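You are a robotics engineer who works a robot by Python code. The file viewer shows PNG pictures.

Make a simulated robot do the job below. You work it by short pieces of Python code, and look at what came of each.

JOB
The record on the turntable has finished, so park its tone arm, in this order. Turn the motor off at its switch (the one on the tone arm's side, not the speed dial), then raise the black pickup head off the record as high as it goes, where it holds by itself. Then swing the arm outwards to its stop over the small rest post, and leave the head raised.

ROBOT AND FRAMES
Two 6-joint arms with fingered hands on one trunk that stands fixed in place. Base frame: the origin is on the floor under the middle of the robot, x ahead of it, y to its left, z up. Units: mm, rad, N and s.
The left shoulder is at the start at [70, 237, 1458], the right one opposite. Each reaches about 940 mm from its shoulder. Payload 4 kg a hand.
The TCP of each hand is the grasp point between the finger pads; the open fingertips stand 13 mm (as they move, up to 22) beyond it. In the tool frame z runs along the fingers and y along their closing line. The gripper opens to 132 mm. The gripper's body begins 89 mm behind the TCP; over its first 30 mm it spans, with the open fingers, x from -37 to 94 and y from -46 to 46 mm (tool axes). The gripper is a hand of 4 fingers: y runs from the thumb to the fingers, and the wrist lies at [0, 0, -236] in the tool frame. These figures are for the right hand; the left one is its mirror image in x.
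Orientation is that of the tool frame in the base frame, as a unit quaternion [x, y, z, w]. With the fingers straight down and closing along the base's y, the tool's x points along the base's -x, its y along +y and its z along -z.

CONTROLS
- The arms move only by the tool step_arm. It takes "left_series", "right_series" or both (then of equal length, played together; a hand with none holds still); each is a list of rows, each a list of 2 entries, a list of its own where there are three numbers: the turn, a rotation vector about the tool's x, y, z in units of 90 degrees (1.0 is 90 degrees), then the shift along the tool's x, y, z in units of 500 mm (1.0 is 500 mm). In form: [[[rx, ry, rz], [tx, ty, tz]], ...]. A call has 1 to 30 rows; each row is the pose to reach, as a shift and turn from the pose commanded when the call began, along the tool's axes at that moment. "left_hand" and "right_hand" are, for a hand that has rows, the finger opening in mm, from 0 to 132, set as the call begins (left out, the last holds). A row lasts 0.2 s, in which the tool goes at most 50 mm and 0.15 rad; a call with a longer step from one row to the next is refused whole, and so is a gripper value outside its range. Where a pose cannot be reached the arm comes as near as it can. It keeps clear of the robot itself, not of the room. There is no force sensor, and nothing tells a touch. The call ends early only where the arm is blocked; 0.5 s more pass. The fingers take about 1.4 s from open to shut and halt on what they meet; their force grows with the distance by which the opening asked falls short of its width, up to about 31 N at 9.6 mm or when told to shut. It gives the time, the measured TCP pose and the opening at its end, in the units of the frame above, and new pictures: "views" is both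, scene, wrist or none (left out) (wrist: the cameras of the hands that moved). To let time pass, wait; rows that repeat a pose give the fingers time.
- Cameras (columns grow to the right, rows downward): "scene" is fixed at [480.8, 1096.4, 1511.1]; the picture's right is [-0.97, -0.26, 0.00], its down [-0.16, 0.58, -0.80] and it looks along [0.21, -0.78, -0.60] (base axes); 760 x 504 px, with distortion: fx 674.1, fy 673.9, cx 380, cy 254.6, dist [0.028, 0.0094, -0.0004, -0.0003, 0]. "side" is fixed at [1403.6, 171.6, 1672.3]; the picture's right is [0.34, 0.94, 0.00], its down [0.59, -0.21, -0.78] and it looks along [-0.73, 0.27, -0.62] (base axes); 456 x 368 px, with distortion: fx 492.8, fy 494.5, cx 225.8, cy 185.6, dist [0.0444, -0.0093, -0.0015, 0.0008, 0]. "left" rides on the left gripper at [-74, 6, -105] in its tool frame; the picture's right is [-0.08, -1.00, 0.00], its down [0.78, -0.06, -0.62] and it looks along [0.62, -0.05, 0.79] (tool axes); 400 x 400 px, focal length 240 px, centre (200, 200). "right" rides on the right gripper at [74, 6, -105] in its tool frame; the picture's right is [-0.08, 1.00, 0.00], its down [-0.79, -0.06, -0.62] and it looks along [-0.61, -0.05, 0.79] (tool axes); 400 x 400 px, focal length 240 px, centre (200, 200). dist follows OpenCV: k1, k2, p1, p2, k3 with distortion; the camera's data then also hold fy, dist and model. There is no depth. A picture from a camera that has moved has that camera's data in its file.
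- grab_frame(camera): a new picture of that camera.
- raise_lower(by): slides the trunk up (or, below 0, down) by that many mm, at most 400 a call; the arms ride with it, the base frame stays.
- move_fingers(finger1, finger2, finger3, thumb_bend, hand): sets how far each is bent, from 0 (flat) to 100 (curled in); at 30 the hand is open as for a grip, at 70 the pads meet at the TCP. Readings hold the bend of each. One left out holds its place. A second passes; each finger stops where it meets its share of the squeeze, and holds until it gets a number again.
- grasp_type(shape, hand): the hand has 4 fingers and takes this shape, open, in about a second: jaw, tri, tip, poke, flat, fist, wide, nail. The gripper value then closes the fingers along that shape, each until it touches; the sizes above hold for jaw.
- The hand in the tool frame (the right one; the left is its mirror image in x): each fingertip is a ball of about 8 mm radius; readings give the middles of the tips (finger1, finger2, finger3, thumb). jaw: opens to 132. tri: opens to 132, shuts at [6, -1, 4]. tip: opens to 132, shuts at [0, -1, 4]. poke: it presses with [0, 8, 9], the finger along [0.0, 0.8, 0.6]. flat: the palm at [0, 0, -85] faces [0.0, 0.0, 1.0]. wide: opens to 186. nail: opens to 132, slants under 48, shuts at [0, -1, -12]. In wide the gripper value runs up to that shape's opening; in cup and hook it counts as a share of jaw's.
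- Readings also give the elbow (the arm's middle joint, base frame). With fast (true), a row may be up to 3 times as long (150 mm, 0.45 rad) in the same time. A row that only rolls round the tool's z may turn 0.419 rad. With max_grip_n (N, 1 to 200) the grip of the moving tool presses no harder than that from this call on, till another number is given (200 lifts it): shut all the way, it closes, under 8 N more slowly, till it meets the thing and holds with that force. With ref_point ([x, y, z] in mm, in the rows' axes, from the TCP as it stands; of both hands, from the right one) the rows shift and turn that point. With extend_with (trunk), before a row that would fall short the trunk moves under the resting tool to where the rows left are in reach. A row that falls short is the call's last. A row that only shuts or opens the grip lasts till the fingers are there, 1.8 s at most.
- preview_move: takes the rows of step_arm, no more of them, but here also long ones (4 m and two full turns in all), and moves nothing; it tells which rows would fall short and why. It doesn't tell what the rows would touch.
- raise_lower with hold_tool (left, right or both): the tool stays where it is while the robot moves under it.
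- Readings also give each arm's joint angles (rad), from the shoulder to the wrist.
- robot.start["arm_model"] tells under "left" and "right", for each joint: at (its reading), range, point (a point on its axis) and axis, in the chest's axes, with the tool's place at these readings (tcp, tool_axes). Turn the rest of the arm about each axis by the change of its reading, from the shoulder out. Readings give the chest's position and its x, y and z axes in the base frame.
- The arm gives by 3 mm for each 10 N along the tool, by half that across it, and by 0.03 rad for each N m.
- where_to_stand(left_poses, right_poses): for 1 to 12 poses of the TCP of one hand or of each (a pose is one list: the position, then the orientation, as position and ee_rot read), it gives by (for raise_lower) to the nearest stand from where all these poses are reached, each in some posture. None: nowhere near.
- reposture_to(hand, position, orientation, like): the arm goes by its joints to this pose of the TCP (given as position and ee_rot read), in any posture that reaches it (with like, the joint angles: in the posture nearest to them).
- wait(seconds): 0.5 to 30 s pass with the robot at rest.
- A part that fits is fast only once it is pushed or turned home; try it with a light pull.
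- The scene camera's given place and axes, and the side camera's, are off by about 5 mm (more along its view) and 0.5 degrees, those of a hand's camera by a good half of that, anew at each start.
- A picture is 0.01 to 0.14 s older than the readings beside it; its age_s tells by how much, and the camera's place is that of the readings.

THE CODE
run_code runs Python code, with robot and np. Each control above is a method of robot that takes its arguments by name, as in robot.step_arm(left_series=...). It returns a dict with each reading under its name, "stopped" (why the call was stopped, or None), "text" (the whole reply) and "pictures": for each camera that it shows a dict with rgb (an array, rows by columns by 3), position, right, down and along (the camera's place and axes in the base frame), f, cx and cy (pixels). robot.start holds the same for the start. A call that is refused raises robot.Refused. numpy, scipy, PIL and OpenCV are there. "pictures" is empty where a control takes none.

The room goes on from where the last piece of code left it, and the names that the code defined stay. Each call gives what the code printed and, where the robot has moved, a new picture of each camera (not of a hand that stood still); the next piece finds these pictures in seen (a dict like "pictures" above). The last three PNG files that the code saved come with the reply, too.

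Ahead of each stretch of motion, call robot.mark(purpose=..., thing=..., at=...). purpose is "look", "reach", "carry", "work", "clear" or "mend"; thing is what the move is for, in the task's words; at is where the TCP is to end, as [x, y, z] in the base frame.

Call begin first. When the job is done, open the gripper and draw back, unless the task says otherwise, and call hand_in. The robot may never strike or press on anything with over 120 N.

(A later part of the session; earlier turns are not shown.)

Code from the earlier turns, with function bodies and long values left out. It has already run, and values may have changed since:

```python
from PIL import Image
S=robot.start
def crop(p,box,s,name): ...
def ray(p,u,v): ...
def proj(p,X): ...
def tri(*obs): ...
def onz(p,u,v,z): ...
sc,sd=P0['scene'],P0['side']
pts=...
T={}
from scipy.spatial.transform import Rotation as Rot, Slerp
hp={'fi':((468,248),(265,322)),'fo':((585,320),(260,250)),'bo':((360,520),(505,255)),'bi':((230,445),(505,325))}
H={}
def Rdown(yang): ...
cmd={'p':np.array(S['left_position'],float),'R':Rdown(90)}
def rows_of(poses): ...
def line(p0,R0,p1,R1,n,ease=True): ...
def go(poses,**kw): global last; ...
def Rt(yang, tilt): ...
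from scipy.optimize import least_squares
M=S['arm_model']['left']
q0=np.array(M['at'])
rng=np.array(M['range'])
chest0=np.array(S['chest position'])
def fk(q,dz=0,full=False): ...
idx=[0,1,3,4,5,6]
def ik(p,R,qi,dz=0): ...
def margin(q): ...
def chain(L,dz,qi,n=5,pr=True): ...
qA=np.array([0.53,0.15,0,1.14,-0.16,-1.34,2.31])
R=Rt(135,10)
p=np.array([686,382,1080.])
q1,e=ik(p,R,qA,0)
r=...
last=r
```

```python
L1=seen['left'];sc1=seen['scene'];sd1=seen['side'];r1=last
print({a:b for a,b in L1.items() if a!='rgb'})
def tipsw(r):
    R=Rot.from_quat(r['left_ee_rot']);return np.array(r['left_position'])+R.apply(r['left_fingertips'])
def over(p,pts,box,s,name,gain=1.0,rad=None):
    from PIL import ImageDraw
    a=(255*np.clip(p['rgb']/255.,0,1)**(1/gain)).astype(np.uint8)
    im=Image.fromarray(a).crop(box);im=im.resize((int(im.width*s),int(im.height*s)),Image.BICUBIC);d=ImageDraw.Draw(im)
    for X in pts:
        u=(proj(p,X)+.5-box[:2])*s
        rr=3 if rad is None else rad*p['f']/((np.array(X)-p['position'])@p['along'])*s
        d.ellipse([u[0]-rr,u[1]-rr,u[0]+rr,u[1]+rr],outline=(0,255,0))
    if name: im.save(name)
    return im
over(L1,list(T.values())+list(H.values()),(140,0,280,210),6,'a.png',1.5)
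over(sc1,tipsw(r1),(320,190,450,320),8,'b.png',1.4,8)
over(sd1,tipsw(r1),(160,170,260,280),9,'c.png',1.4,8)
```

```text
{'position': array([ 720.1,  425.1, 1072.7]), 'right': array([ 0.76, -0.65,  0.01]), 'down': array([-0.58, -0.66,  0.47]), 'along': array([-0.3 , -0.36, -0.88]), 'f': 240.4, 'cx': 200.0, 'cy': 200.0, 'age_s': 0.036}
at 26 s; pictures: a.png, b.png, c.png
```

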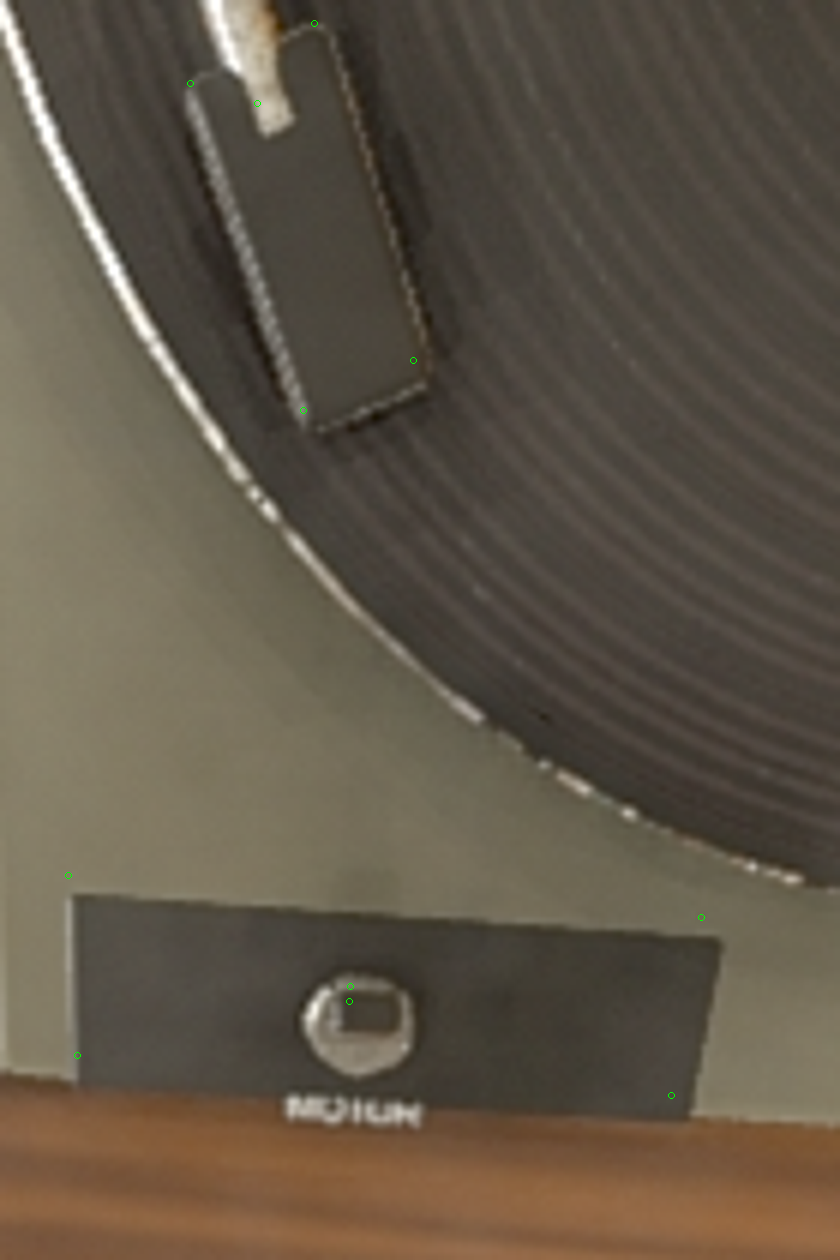

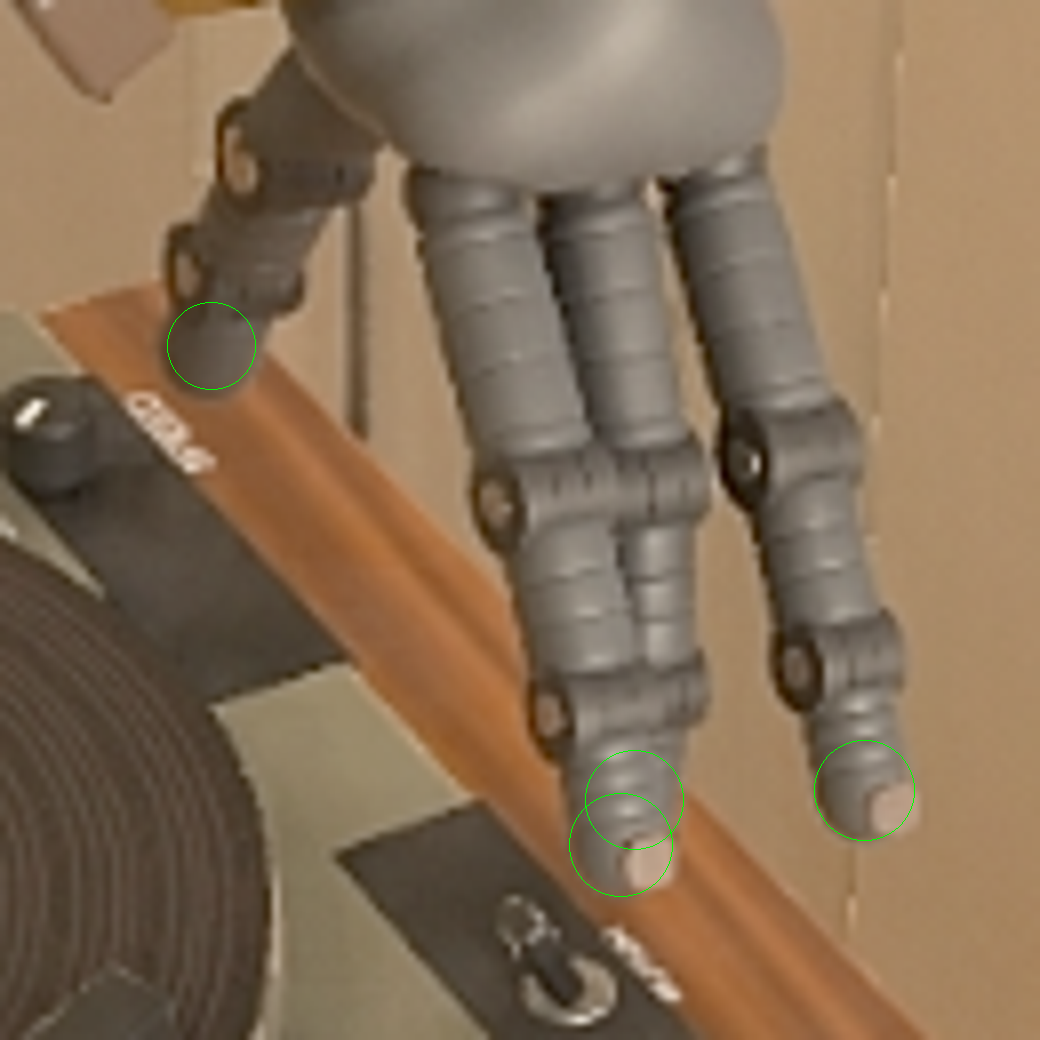

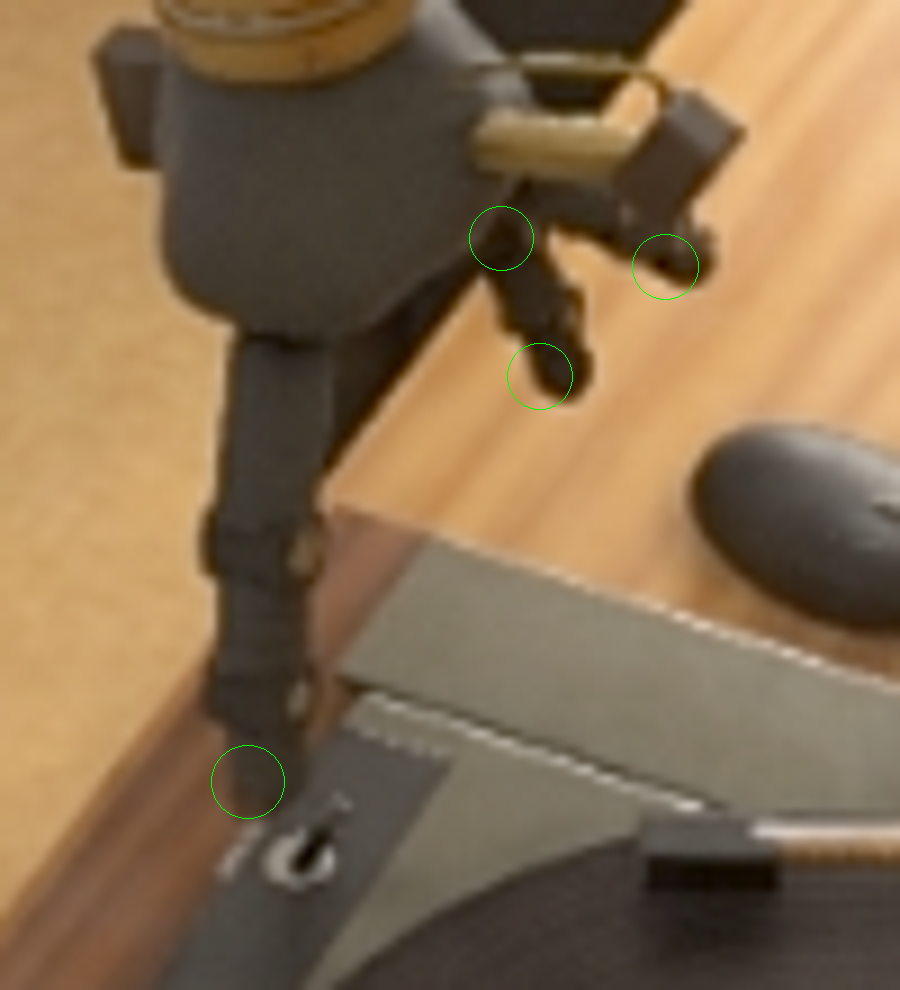

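```python
over(L1,tipsw(r1),(0,140,100,260),8,'a.png',2.0,8)
over(L1,tipsw(r1),(300,150,400,270),8,'b.png',2.0,8)
over(L1,[],(180,150,220,190),20,'c.png',1.5,8)
```

```text
at 26 s; pictures: a.png, b.png, c.png
```

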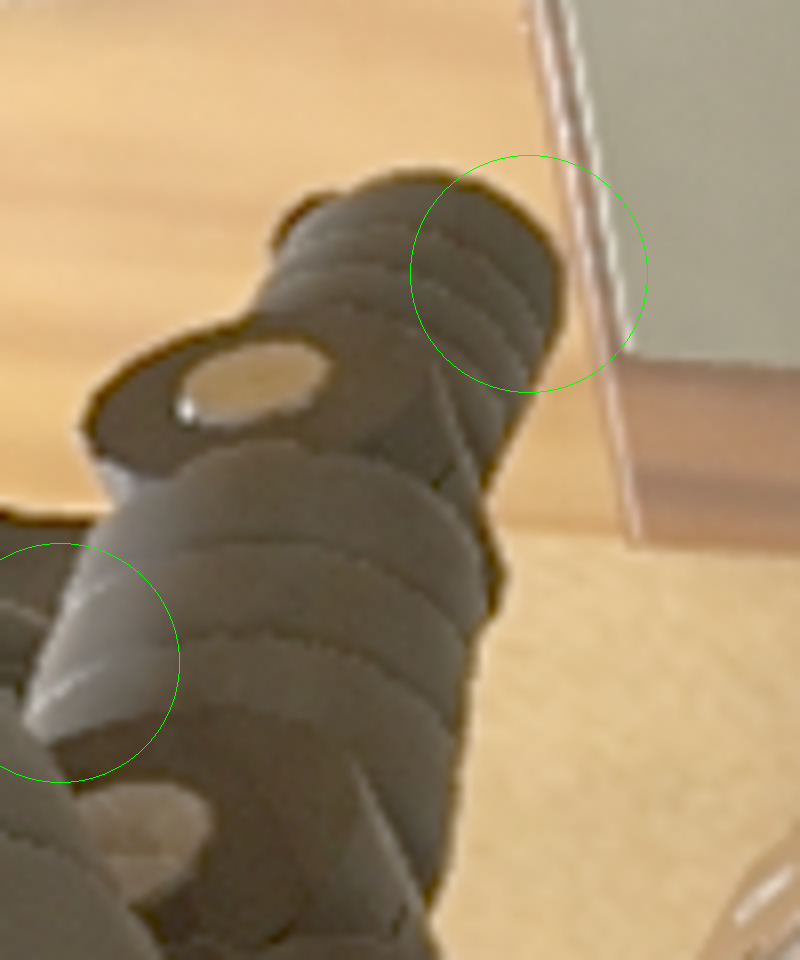

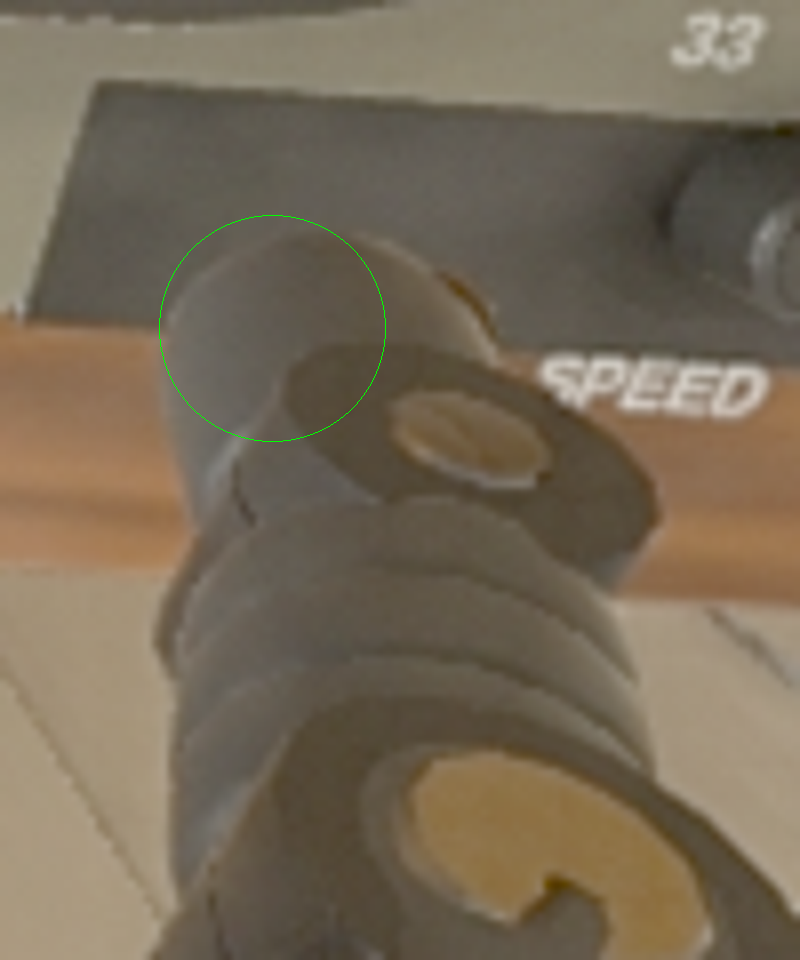

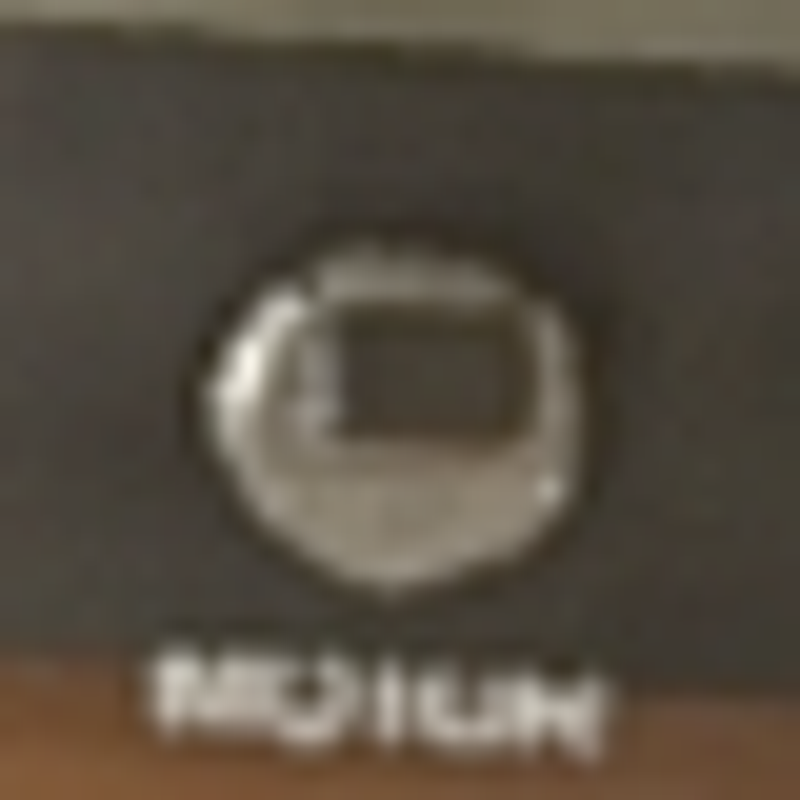

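```python
def adj(p,d):
    B=np.c_[p['right'],p['down'],p['along']];B2=B@Rot.from_rotvec(d[3:]).as_matrix()
    q=dict(p);q['position']=np.array(p['position'])+B@d[:3];q['right'],q['down'],q['along']=B2.T;return q
obs=[] # (cam key, picture, point name or xyz, uv, sigma)
for k,(a,b) in pts.items():
    if k in('cw_end','tubeend'): continue
    obs+= [('sc',sc,k,np.array(a)-.5,.5),('sd',sd,k,np.array(b)-.5,.5)]
for k,(a,b) in hp.items():
    obs+= [('sc',sc,k,np.array([305+a[0]/16-.5,295+a[1]/16-.5]),.5),('sd',sd,k,np.array([215+b[0]/16-.5,245+b[1]/16-.5]),.7)]
for k,a in {'plate_a':(722,938),'plate_b':(690,1122),'plate_c':(77,1087),'plate_d':(72,895),'swbase':(360,1024),'swtip':(368,1012),'fi':(430,380),'fo':(314,434),'bo':(190,90),'bi':(326,24)}.items():
    obs.append(('L',L1,k,np.array([140+a[0]/6-.5,a[1]/6-.5]),.6))
tw=tipsw(r1)
obs+=[('sc',sc1,tw[3],np.array([320+212/8-.5,190+350/8-.5]),1),('sc',sc1,tw[0],np.array([320+624/8-.5,190+843/8-.5]),1),('sc',sc1,tw[2],np.array([320+868/8-.5,190+790/8-.5]),1),
('sd',sd1,tw[1],np.array([160+562/9-.5,170+372/9-.5]),.7),('sd',sd1,tw[0],np.array([160+683/9-.5,170+258/9-.5]),.8),('sd',sd1,tw[3],np.array([160+264/9-.5,170+775/9-.5]),1),
('L',L1,tw[1],np.array([465/8-.5,140+280/8-.5]),3),('L',L1,tw[3],np.array([300+275/8-.5,150+345/8-.5]),3)]
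def bundle():
    global W,D
    names=sorted({o[2] for o in obs if isinstance(o[2],str)});init={**T,**H,**globals().get('W',{})}
    def un(x): return {'sc':x[:6],'sd':x[6:12],'L':x[12:18]},{n:x[18+3*i:21+3*i] for i,n in enumerate(names)}
    def f(x):
        D,W=un(x);r=[]
        for c in D:
            s=.55 if c=='L' else 1;r+=list(D[c][:3]/(4*s))+list(D[c][3:]/(0.007*s))
        for c,p,n,uv,s in obs: r+=list((proj(adj(p,D[c]),W[n] if isinstance(n,str) else n)-uv)/s)
        return np.array(r)
    s=least_squares(f,np.r_[np.zeros(18),np.concatenate([init[n] for n in names])],x_scale='jac');D,W=un(s.x)
    print('rms',np.sqrt(np.mean(s.fun**2)));[print(c,D[c][:3],np.degrees(D[c][3:])) for c in D];[print(n,W[n]) for n in W]
bundle()
Hc=np.mean([W[k] for k in H],0);print('head',Hc, np.linalg.norm(W['fi']-W['fo']),np.linalg.norm(W['fi']-W['bi']))
```

```text
rms 0.4830067325725568
sc [-1.56  3.22 -0.69] [ 0.28  0.08 -0.07]
sd [-1.28  0.17 -1.98] [-0.04 -0.17 -0.26]
L [ 0.99 -1.82  5.28] [ 0.14  0.03 -0.01]
bi [743.22 452.29 883.87]
bo [729.35 457.51 882.8 ]
dial [812.56 222.75 852.58]
fi [731.46 421.57 883.07]
fo [718.38 426.1  881.64]
label [860.96 422.96 863.56]
pivottop [808.96 656.2  888.15]
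plate_a [719.58 326.75 834.4 ]
plate_b [696.39 302.63 834.54]
plate_c [620.15 378.78 834.41]
plate_d [643.44 402.71 834.53]
postbot [675.35 522.29 824.57]
posttop [674.76 521.42 871.08]
spindle [859.   423.01 874.3 ]
swbase [664.6  355.36 836.06]
swtip [672.01 362.79 858.04]
woodcorner [522.66 407.32 814.51]
head [730.6  439.37 882.84] 13.91205112526475 32.90532370310874
at 26 s; pictures: none, as the robot has not moved
```

```python
cmd['p']=np.array([686,382,955.]);cmd['R']=Rt(135,10)
bdir=np.array([np.cos(np.radians(45.7)),np.sin(np.radians(45.7)),0]);rdir=np.array([-bdir[1],bdir[0],0])
Rs=Rt(135.7,10);tipc=np.array([0,-1,4.5])
def swp(b,z): 
    X=W['swbase']+bdir*b;X[2]=z;return X-Rs.apply(tipc)
robot.mark(purpose='reach',thing='motor switch',at=list(map(float,swp(29,857))))
r=go(line(cmd['p'],cmd['R'],swp(29,885),Rs,7),left_hand=0,max_grip_n=10,views='both')
L2=r['pictures']['left'];sc2=r['pictures']['scene'];sd2=r['pictures']['side'];r2=r
tw=tipsw(r);print(tw)
over(adj(L2,D['L']),[tw[1],tw[3]],(100,100,300,300),5,'a.png',1.8,8)
over(adj(sc2,D['sc']),[tw[1],tw[3]],(320,220,440,340),8,'b.png',1.4,8)
over(adj(sd2,D['sd']),[tw[1],tw[3]],(160,200,260,290),9,'c.png',1.4,8)
```

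```text
stopped None cmd [683.59 376.26 889.43] meas [684.3, 375.7, 888.7] [-0.388, 0.918, 0.034, 0.078] w 90.0 tips [[-23.0, 102.6, -11.5], [-0.4, 50.1, 5.3], [22.8, 102.9, -12.0], [-0.2, -57.4, 3.7]]
Traceback (most recent call last):
  File "code12", line 9, in <module>
    L2=r['pictures']['left'];sc2=r['pictures']['scene'];sd2=r['pictures']['side'];r2=r
                                                            ~~~~~~~~~~~~~^^^^^^^^
KeyError: 'side'
at 29 s; pictures: scene, left, side
```

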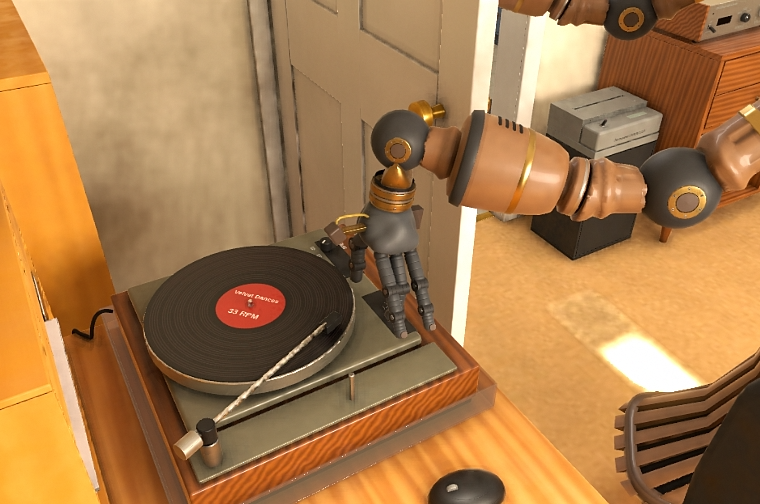

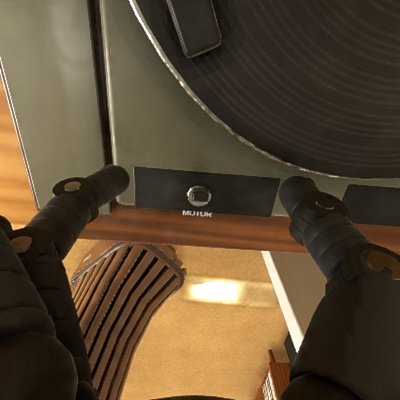

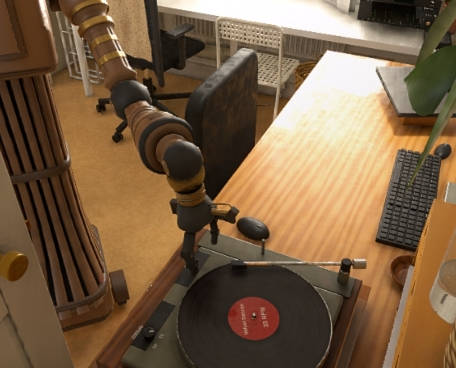

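```python
r2=last
def grab():
    return [robot.grab_frame(camera=c)['pictures'][c] for c in('left','scene','side')]
L2,sc2,sd2=grab()
Rm=Rot.from_quat(r2['left_ee_rot']);tw=np.array(r2['left_position'])+Rm.apply([[0,8,5],[0,-10,4]])
over(adj(L2,D['L']),list(tw)+[W['swtip']],(100,100,300,300),5,'a.png',1.8,8)
over(adj(sc2,D['sc']),tw,(320,220,440,340),8,'b.png',1.4,8)
over(adj(sd2,D['sd']),tw,(160,200,260,290),9,'c.png',1.4,8)
```

```text
at 33 s; pictures: a.png, b.png, c.png
```

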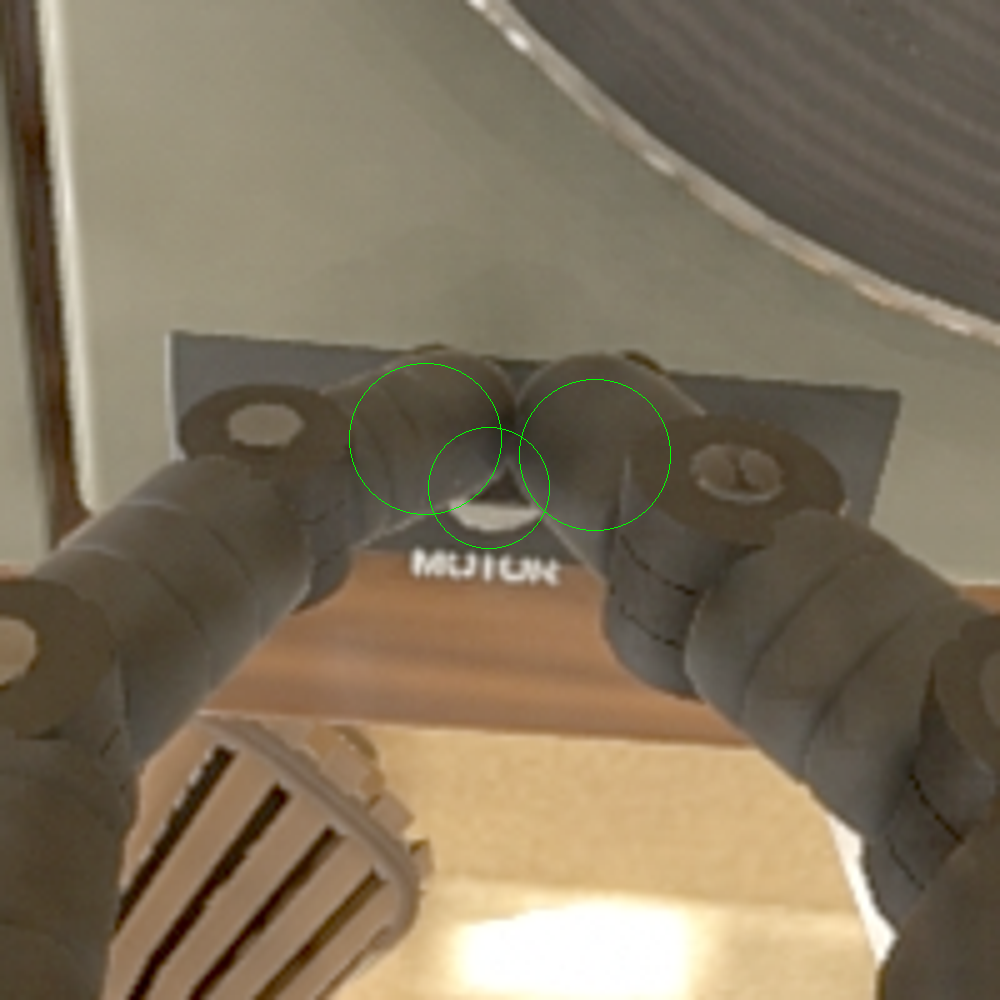

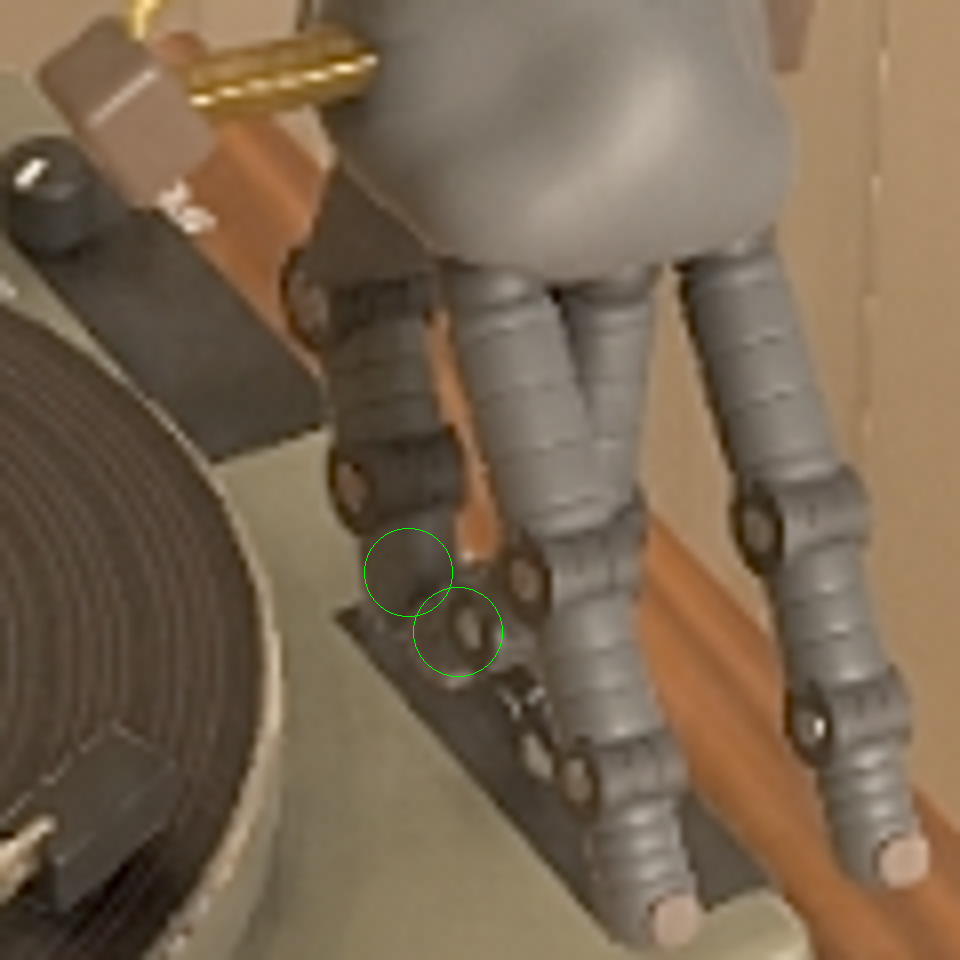

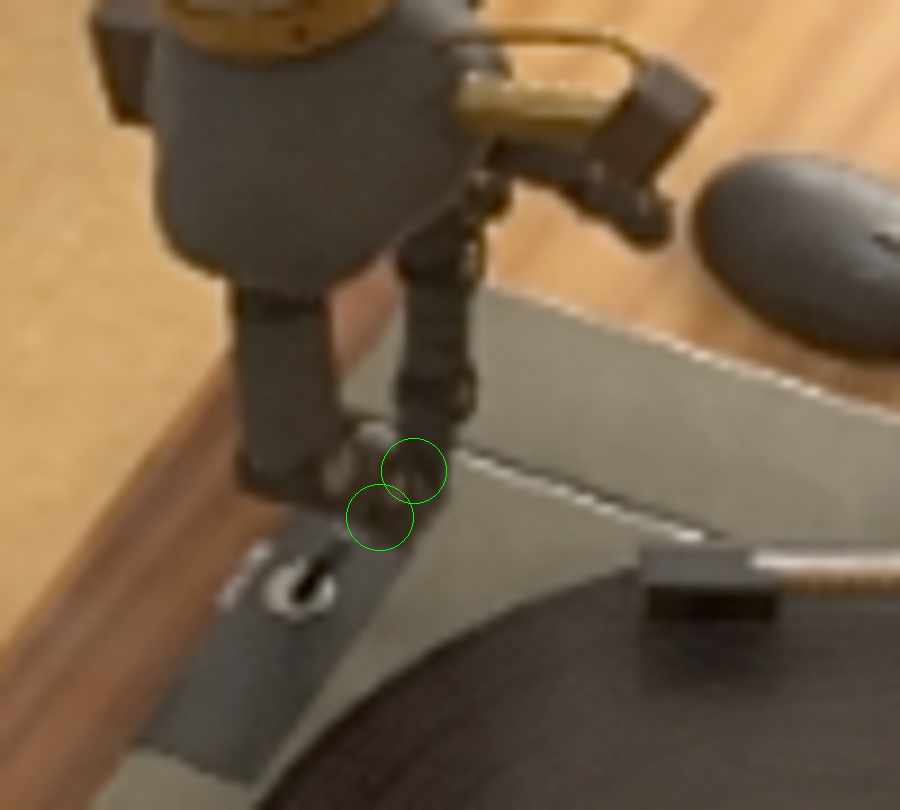

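```python
ps=[(swp(29,875),Rs),(swp(29,865),Rs),(swp(28,858),Rs),(swp(25,856.5),Rs)]
go(ps)
robot.mark(purpose='work',thing='motor switch',at=list(map(float,swp(3,857))))
r=go([(swp(b,z),Rs) for b,z in ((20,856.5),(15,857),(10,857.5),(6,857.5),(3,857))])
r3=r;L3,sc3,sd3=grab()
tw=tipsw(r)
over(adj(L3,D['L']),[],(120,130,280,290),6,'a.png',1.8,8)
over(adj(sd3,D['sd']),[tw[1],tw[3]],(160,220,240,290),12,'b.png',1.4,8)
ims=[robot.grab_frame(camera='scene')['pictures']['scene']['rgb'][260:350,200:300] for i in range(6)]
Image.fromarray(np.hstack(ims)).resize((1500,225)).save('c.png')
```

```text
stopped None cmd [680.8  373.4  860.93] meas [679.1, 371.7, 859.2] [-0.388, 0.918, 0.034, 0.078] w 0.0 tips [[-23.2, 76.5, 4.3], [1.0, 3.9, 5.5], [23.6, 77.7, 2.7], [-0.4, -8.1, 3.2]]
stopped None cmd [665.44 357.65 861.43] meas [665.3, 357.9, 861.0] [-0.388, 0.918, 0.034, 0.078] w 0.0 tips [[-23.2, 76.5, 4.3], [1.0, 3.9, 5.5], [23.6, 77.7, 2.7], [-0.4, -8.1, 3.2]]
at 43 s; pictures: scene, left, side, a.png, b.png, c.png
```

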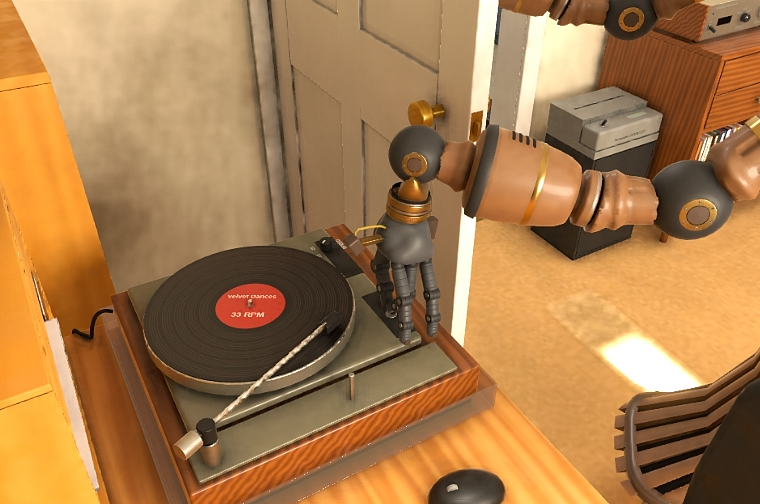

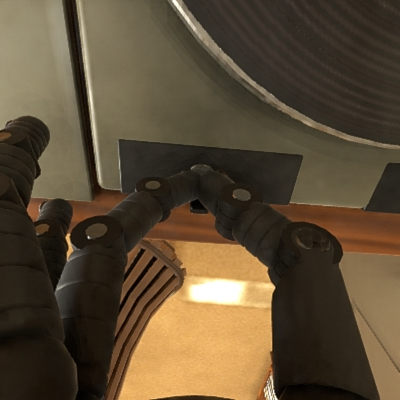

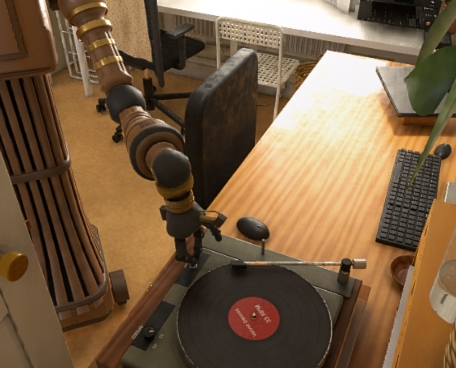

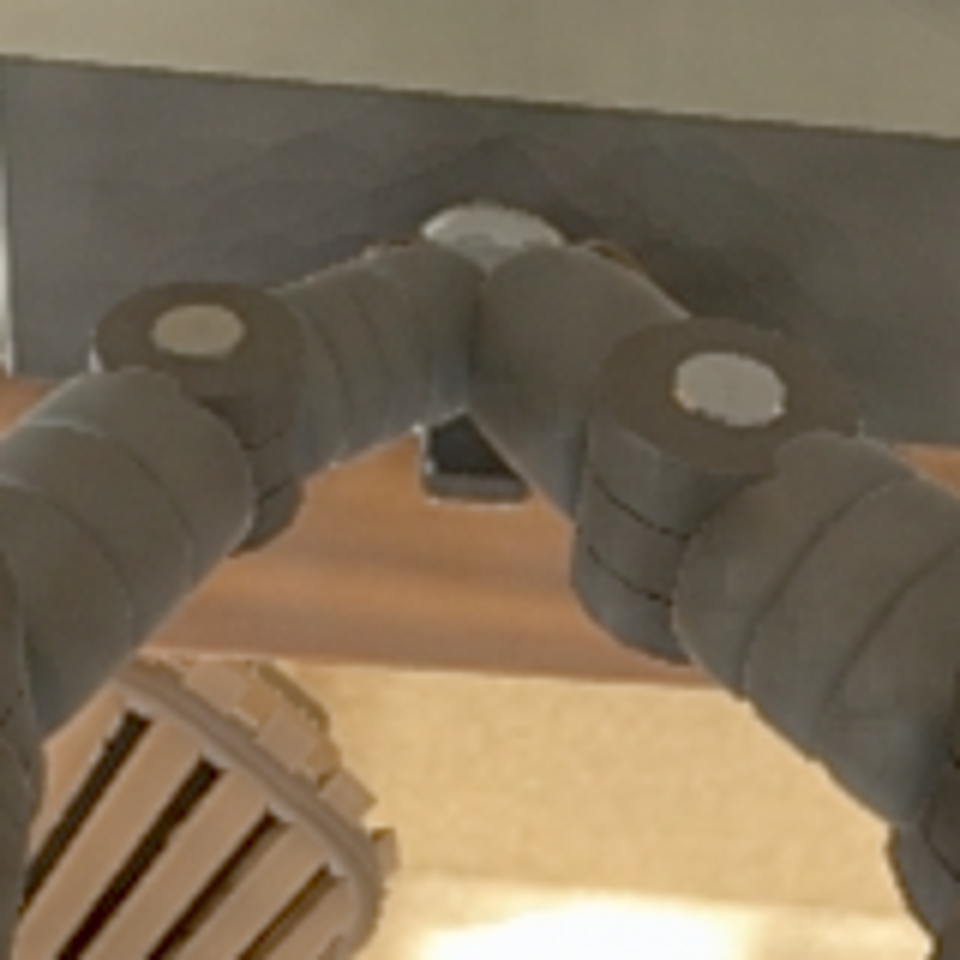

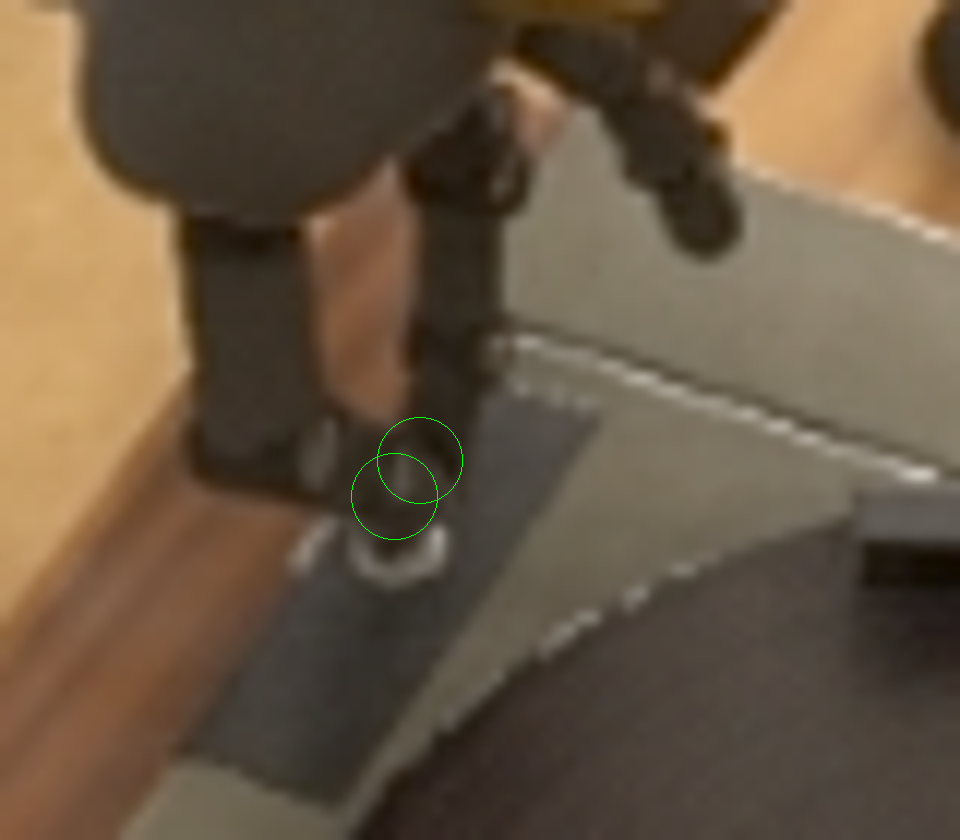

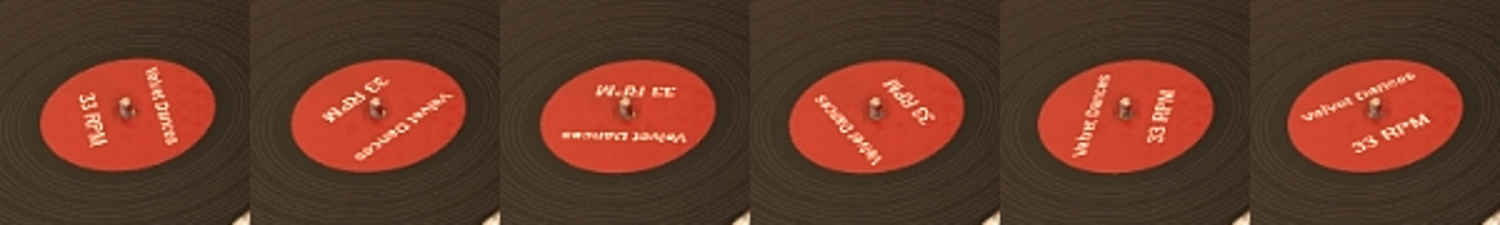

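```python
from scipy.interpolate import CubicSpline
piv=W['pivottop'].copy();piv[2]=878
av=Hc-piv;av[2]=0;Larm=np.linalg.norm(av);av/=Larm;az0=np.degrees(np.arctan2(av[1],av[0]))%360;print(Larm,az0)
Rh=Rt(az0-90,25);tipc=np.array([0,-1,4.5])
G=Hc.copy();G[2]=876.8
def tcp(X,R): return np.array(X)-R.apply(tipc)
hov=tcp(G+[0,0,24]+av*8,Rh)
p0=cmd['p'].copy();R0=cmd['R']
cs=CubicSpline([0,.25,.6,1],[p0,p0+bdir*7+[0,0,20],p0*.45+hov*.55+[0,0,24],hov],bc_type='natural')
sl=Slerp([0,1],Rot.concatenate([R0,Rh]))
ss=[.07,.17,.29,.42,.56,.70,.83,.94,1]
ps=[(cs(s),sl(s)) for s in ss]
for p,R in ps: print(p)
pv=robot.preview_move(left_series=rows_of(ps));print(pv['text'])
```

```text
230.55454671186897 250.13108015011636
[665.86 357.84 866.73]
[667.43 359.34 874.6 ]
[672.54 365.31 885.08]
[682.53 377.52 897.07]
[695.36 393.31 907.4 ]
[706.93 407.4  911.62]
[715.9  418.14 910.39]
[722.71 426.18 907.07]
[726.3  430.39 904.88]
every row is in reach
left fingertips at the last pose, as now bent (base frame): [[662.0, 478.0, 911.0], [723.0, 434.0, 900.0], [646.0, 438.0, 892.0], [734.0, 429.0, 902.0]]
at 46 s; pictures: scene, side
```

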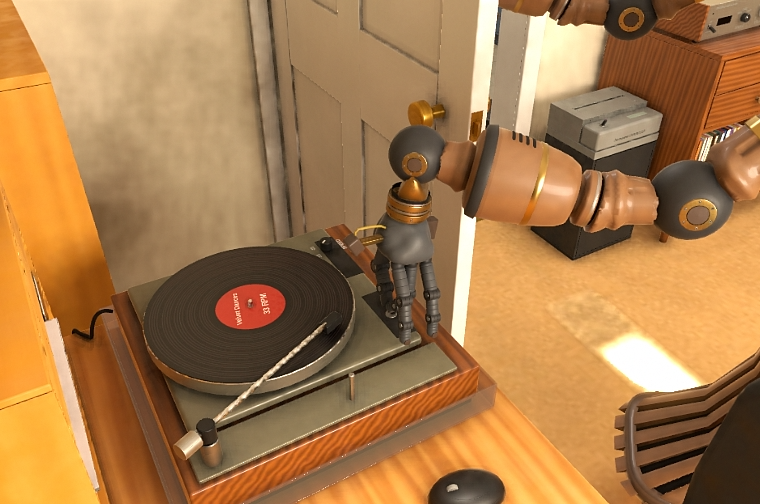

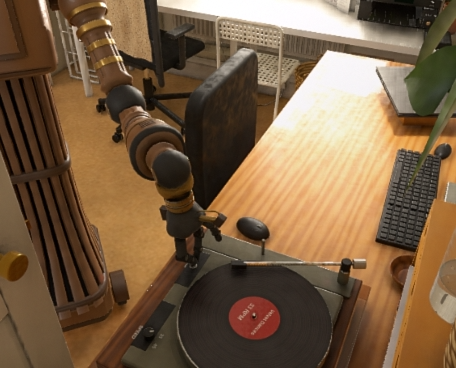

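```python
robot.mark(purpose='reach',thing='pickup head',at=list(map(float,tcp(G,Rh))))
r=go(ps,left_hand=36)
r4=r;L4,sc4,sd4=grab()
tw=tipsw(r);print(tw)
Hs=[W[k] for k in H]
over(adj(L4,D['L']),Hs+[tw[1],tw[3]],(110,70,290,250),6,'a.png',1.8)
over(adj(sc4,D['sc']),[tw[1],tw[3]],(290,250,430,360),8,'b.png',1.6,8)
ims=[robot.grab_frame(camera='scene')['pictures']['scene']['rgb'][260:350,200:300] for i in range(6)]
Image.fromarray(np.hstack(ims)).resize((1500,225)).save('c.png')
```

```text
stopped None cmd [726.3  430.39 904.88] meas [727.2, 429.8, 905.1] [-0.56, 0.8, 0.123, 0.177] w 35.0 tips [[-23.5, 103.0, -11.9], [0.9, 25.9, 4.3], [23.1, 102.9, -12.9], [0.0, -28.3, 3.5]]
[[635.99 480.42 925.64]
 [703.21 439.6  900.78]
 [621.49 440.27 906.93]
 [754.3  421.49 901.97]]
at 50 s; pictures: scene, left, side, a.png, b.png, c.png
```

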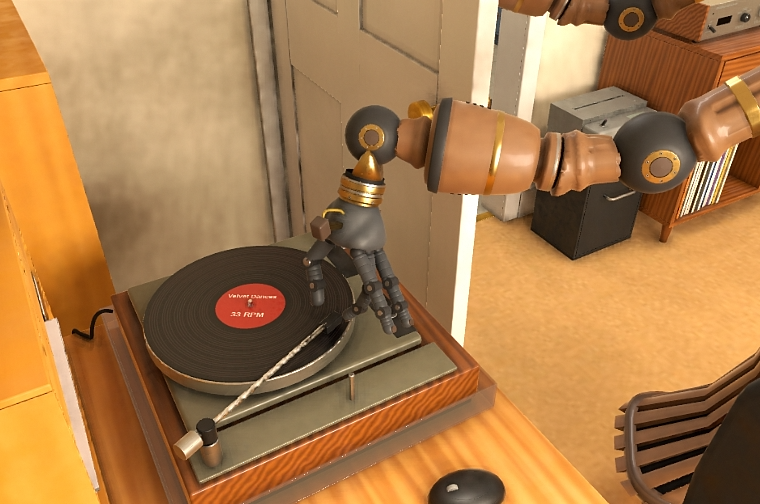

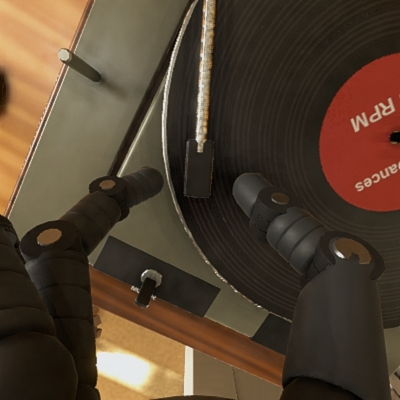

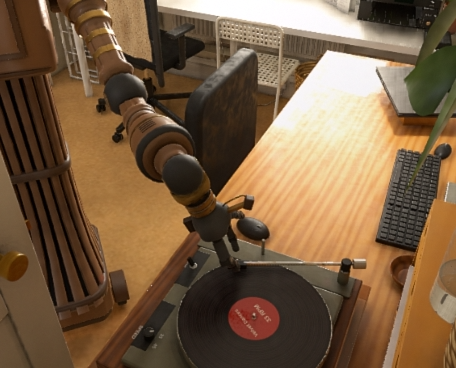

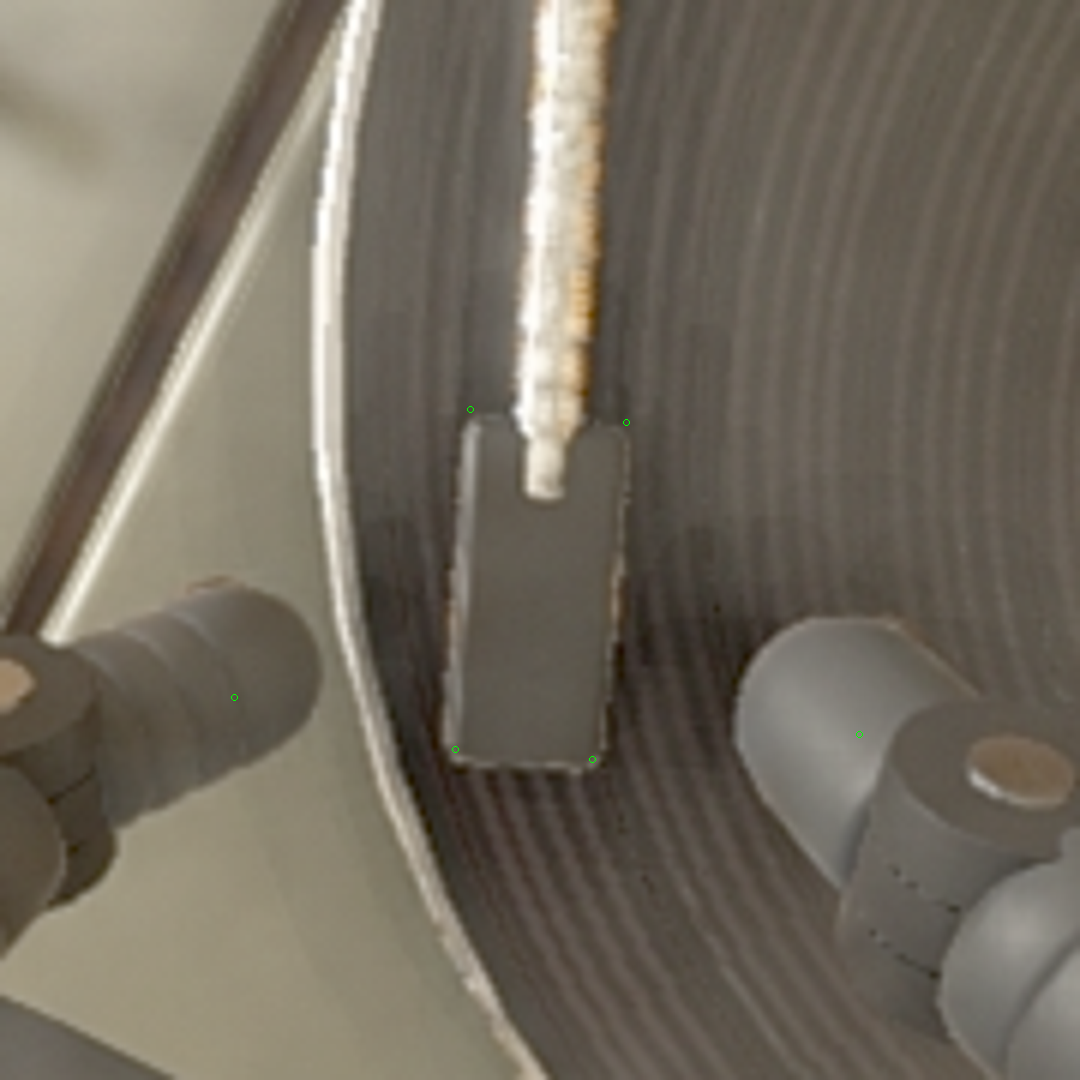

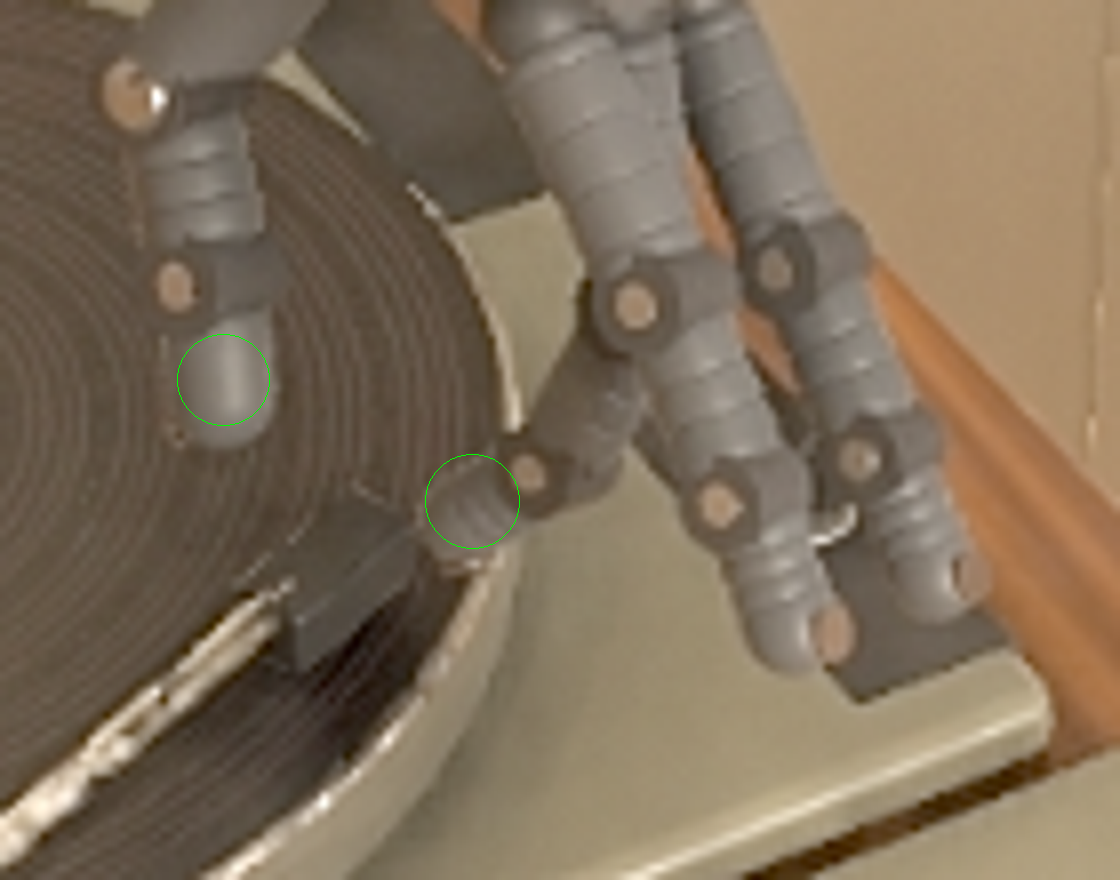

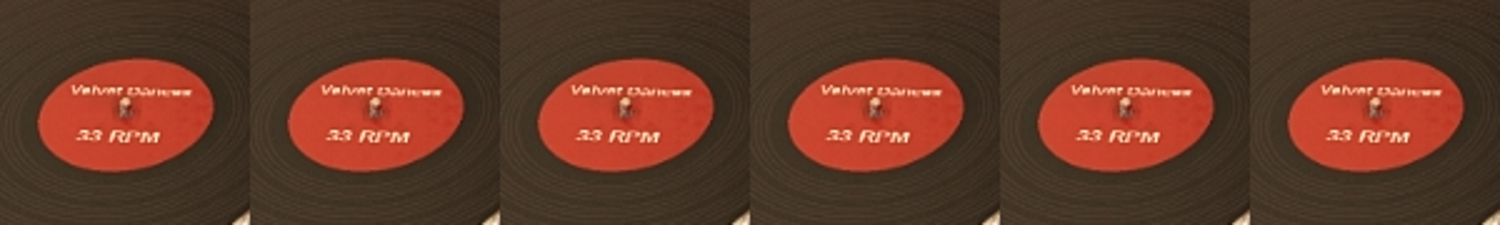

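```python
tipc=np.array([0,-0.7,4.2]);G[2]=878.6
pg=tcp(G,Rh);p0=cmd['p'].copy()
r=go([(p0+(pg-p0)*s,Rh) for s in (.25,.55,.8,.94,1)])
r5=r;L5,sc5,sd5=grab()
tw=tipsw(r);print(tw)
over(adj(L5,D['L']),Hs+[tw[1],tw[3]],(110,90,290,270),6,'a.png',1.8)
over(adj(sc5,D['sc']),[],(295,285,375,355),13,'b.png',1.8,8)
over(adj(sd5,D['sd']),[],(205,225,275,285),14,'c.png',1.8,8)
```

```text
stopped None cmd [729.34 437.94 882.41] meas [729.5, 436.5, 881.7] [-0.561, 0.8, 0.122, 0.174] w 35.0 tips [[-23.5, 103.0, -11.9], [0.9, 25.9, 4.3], [23.1, 102.9, -12.9], [0.0, -28.3, 3.5]]
[[638.26 487.04 902.28]
 [705.48 446.23 877.41]
 [623.77 446.77 883.84]
 [756.6  428.22 878.52]]
at 52 s; pictures: scene, left, side, a.png, b.png, c.png
```

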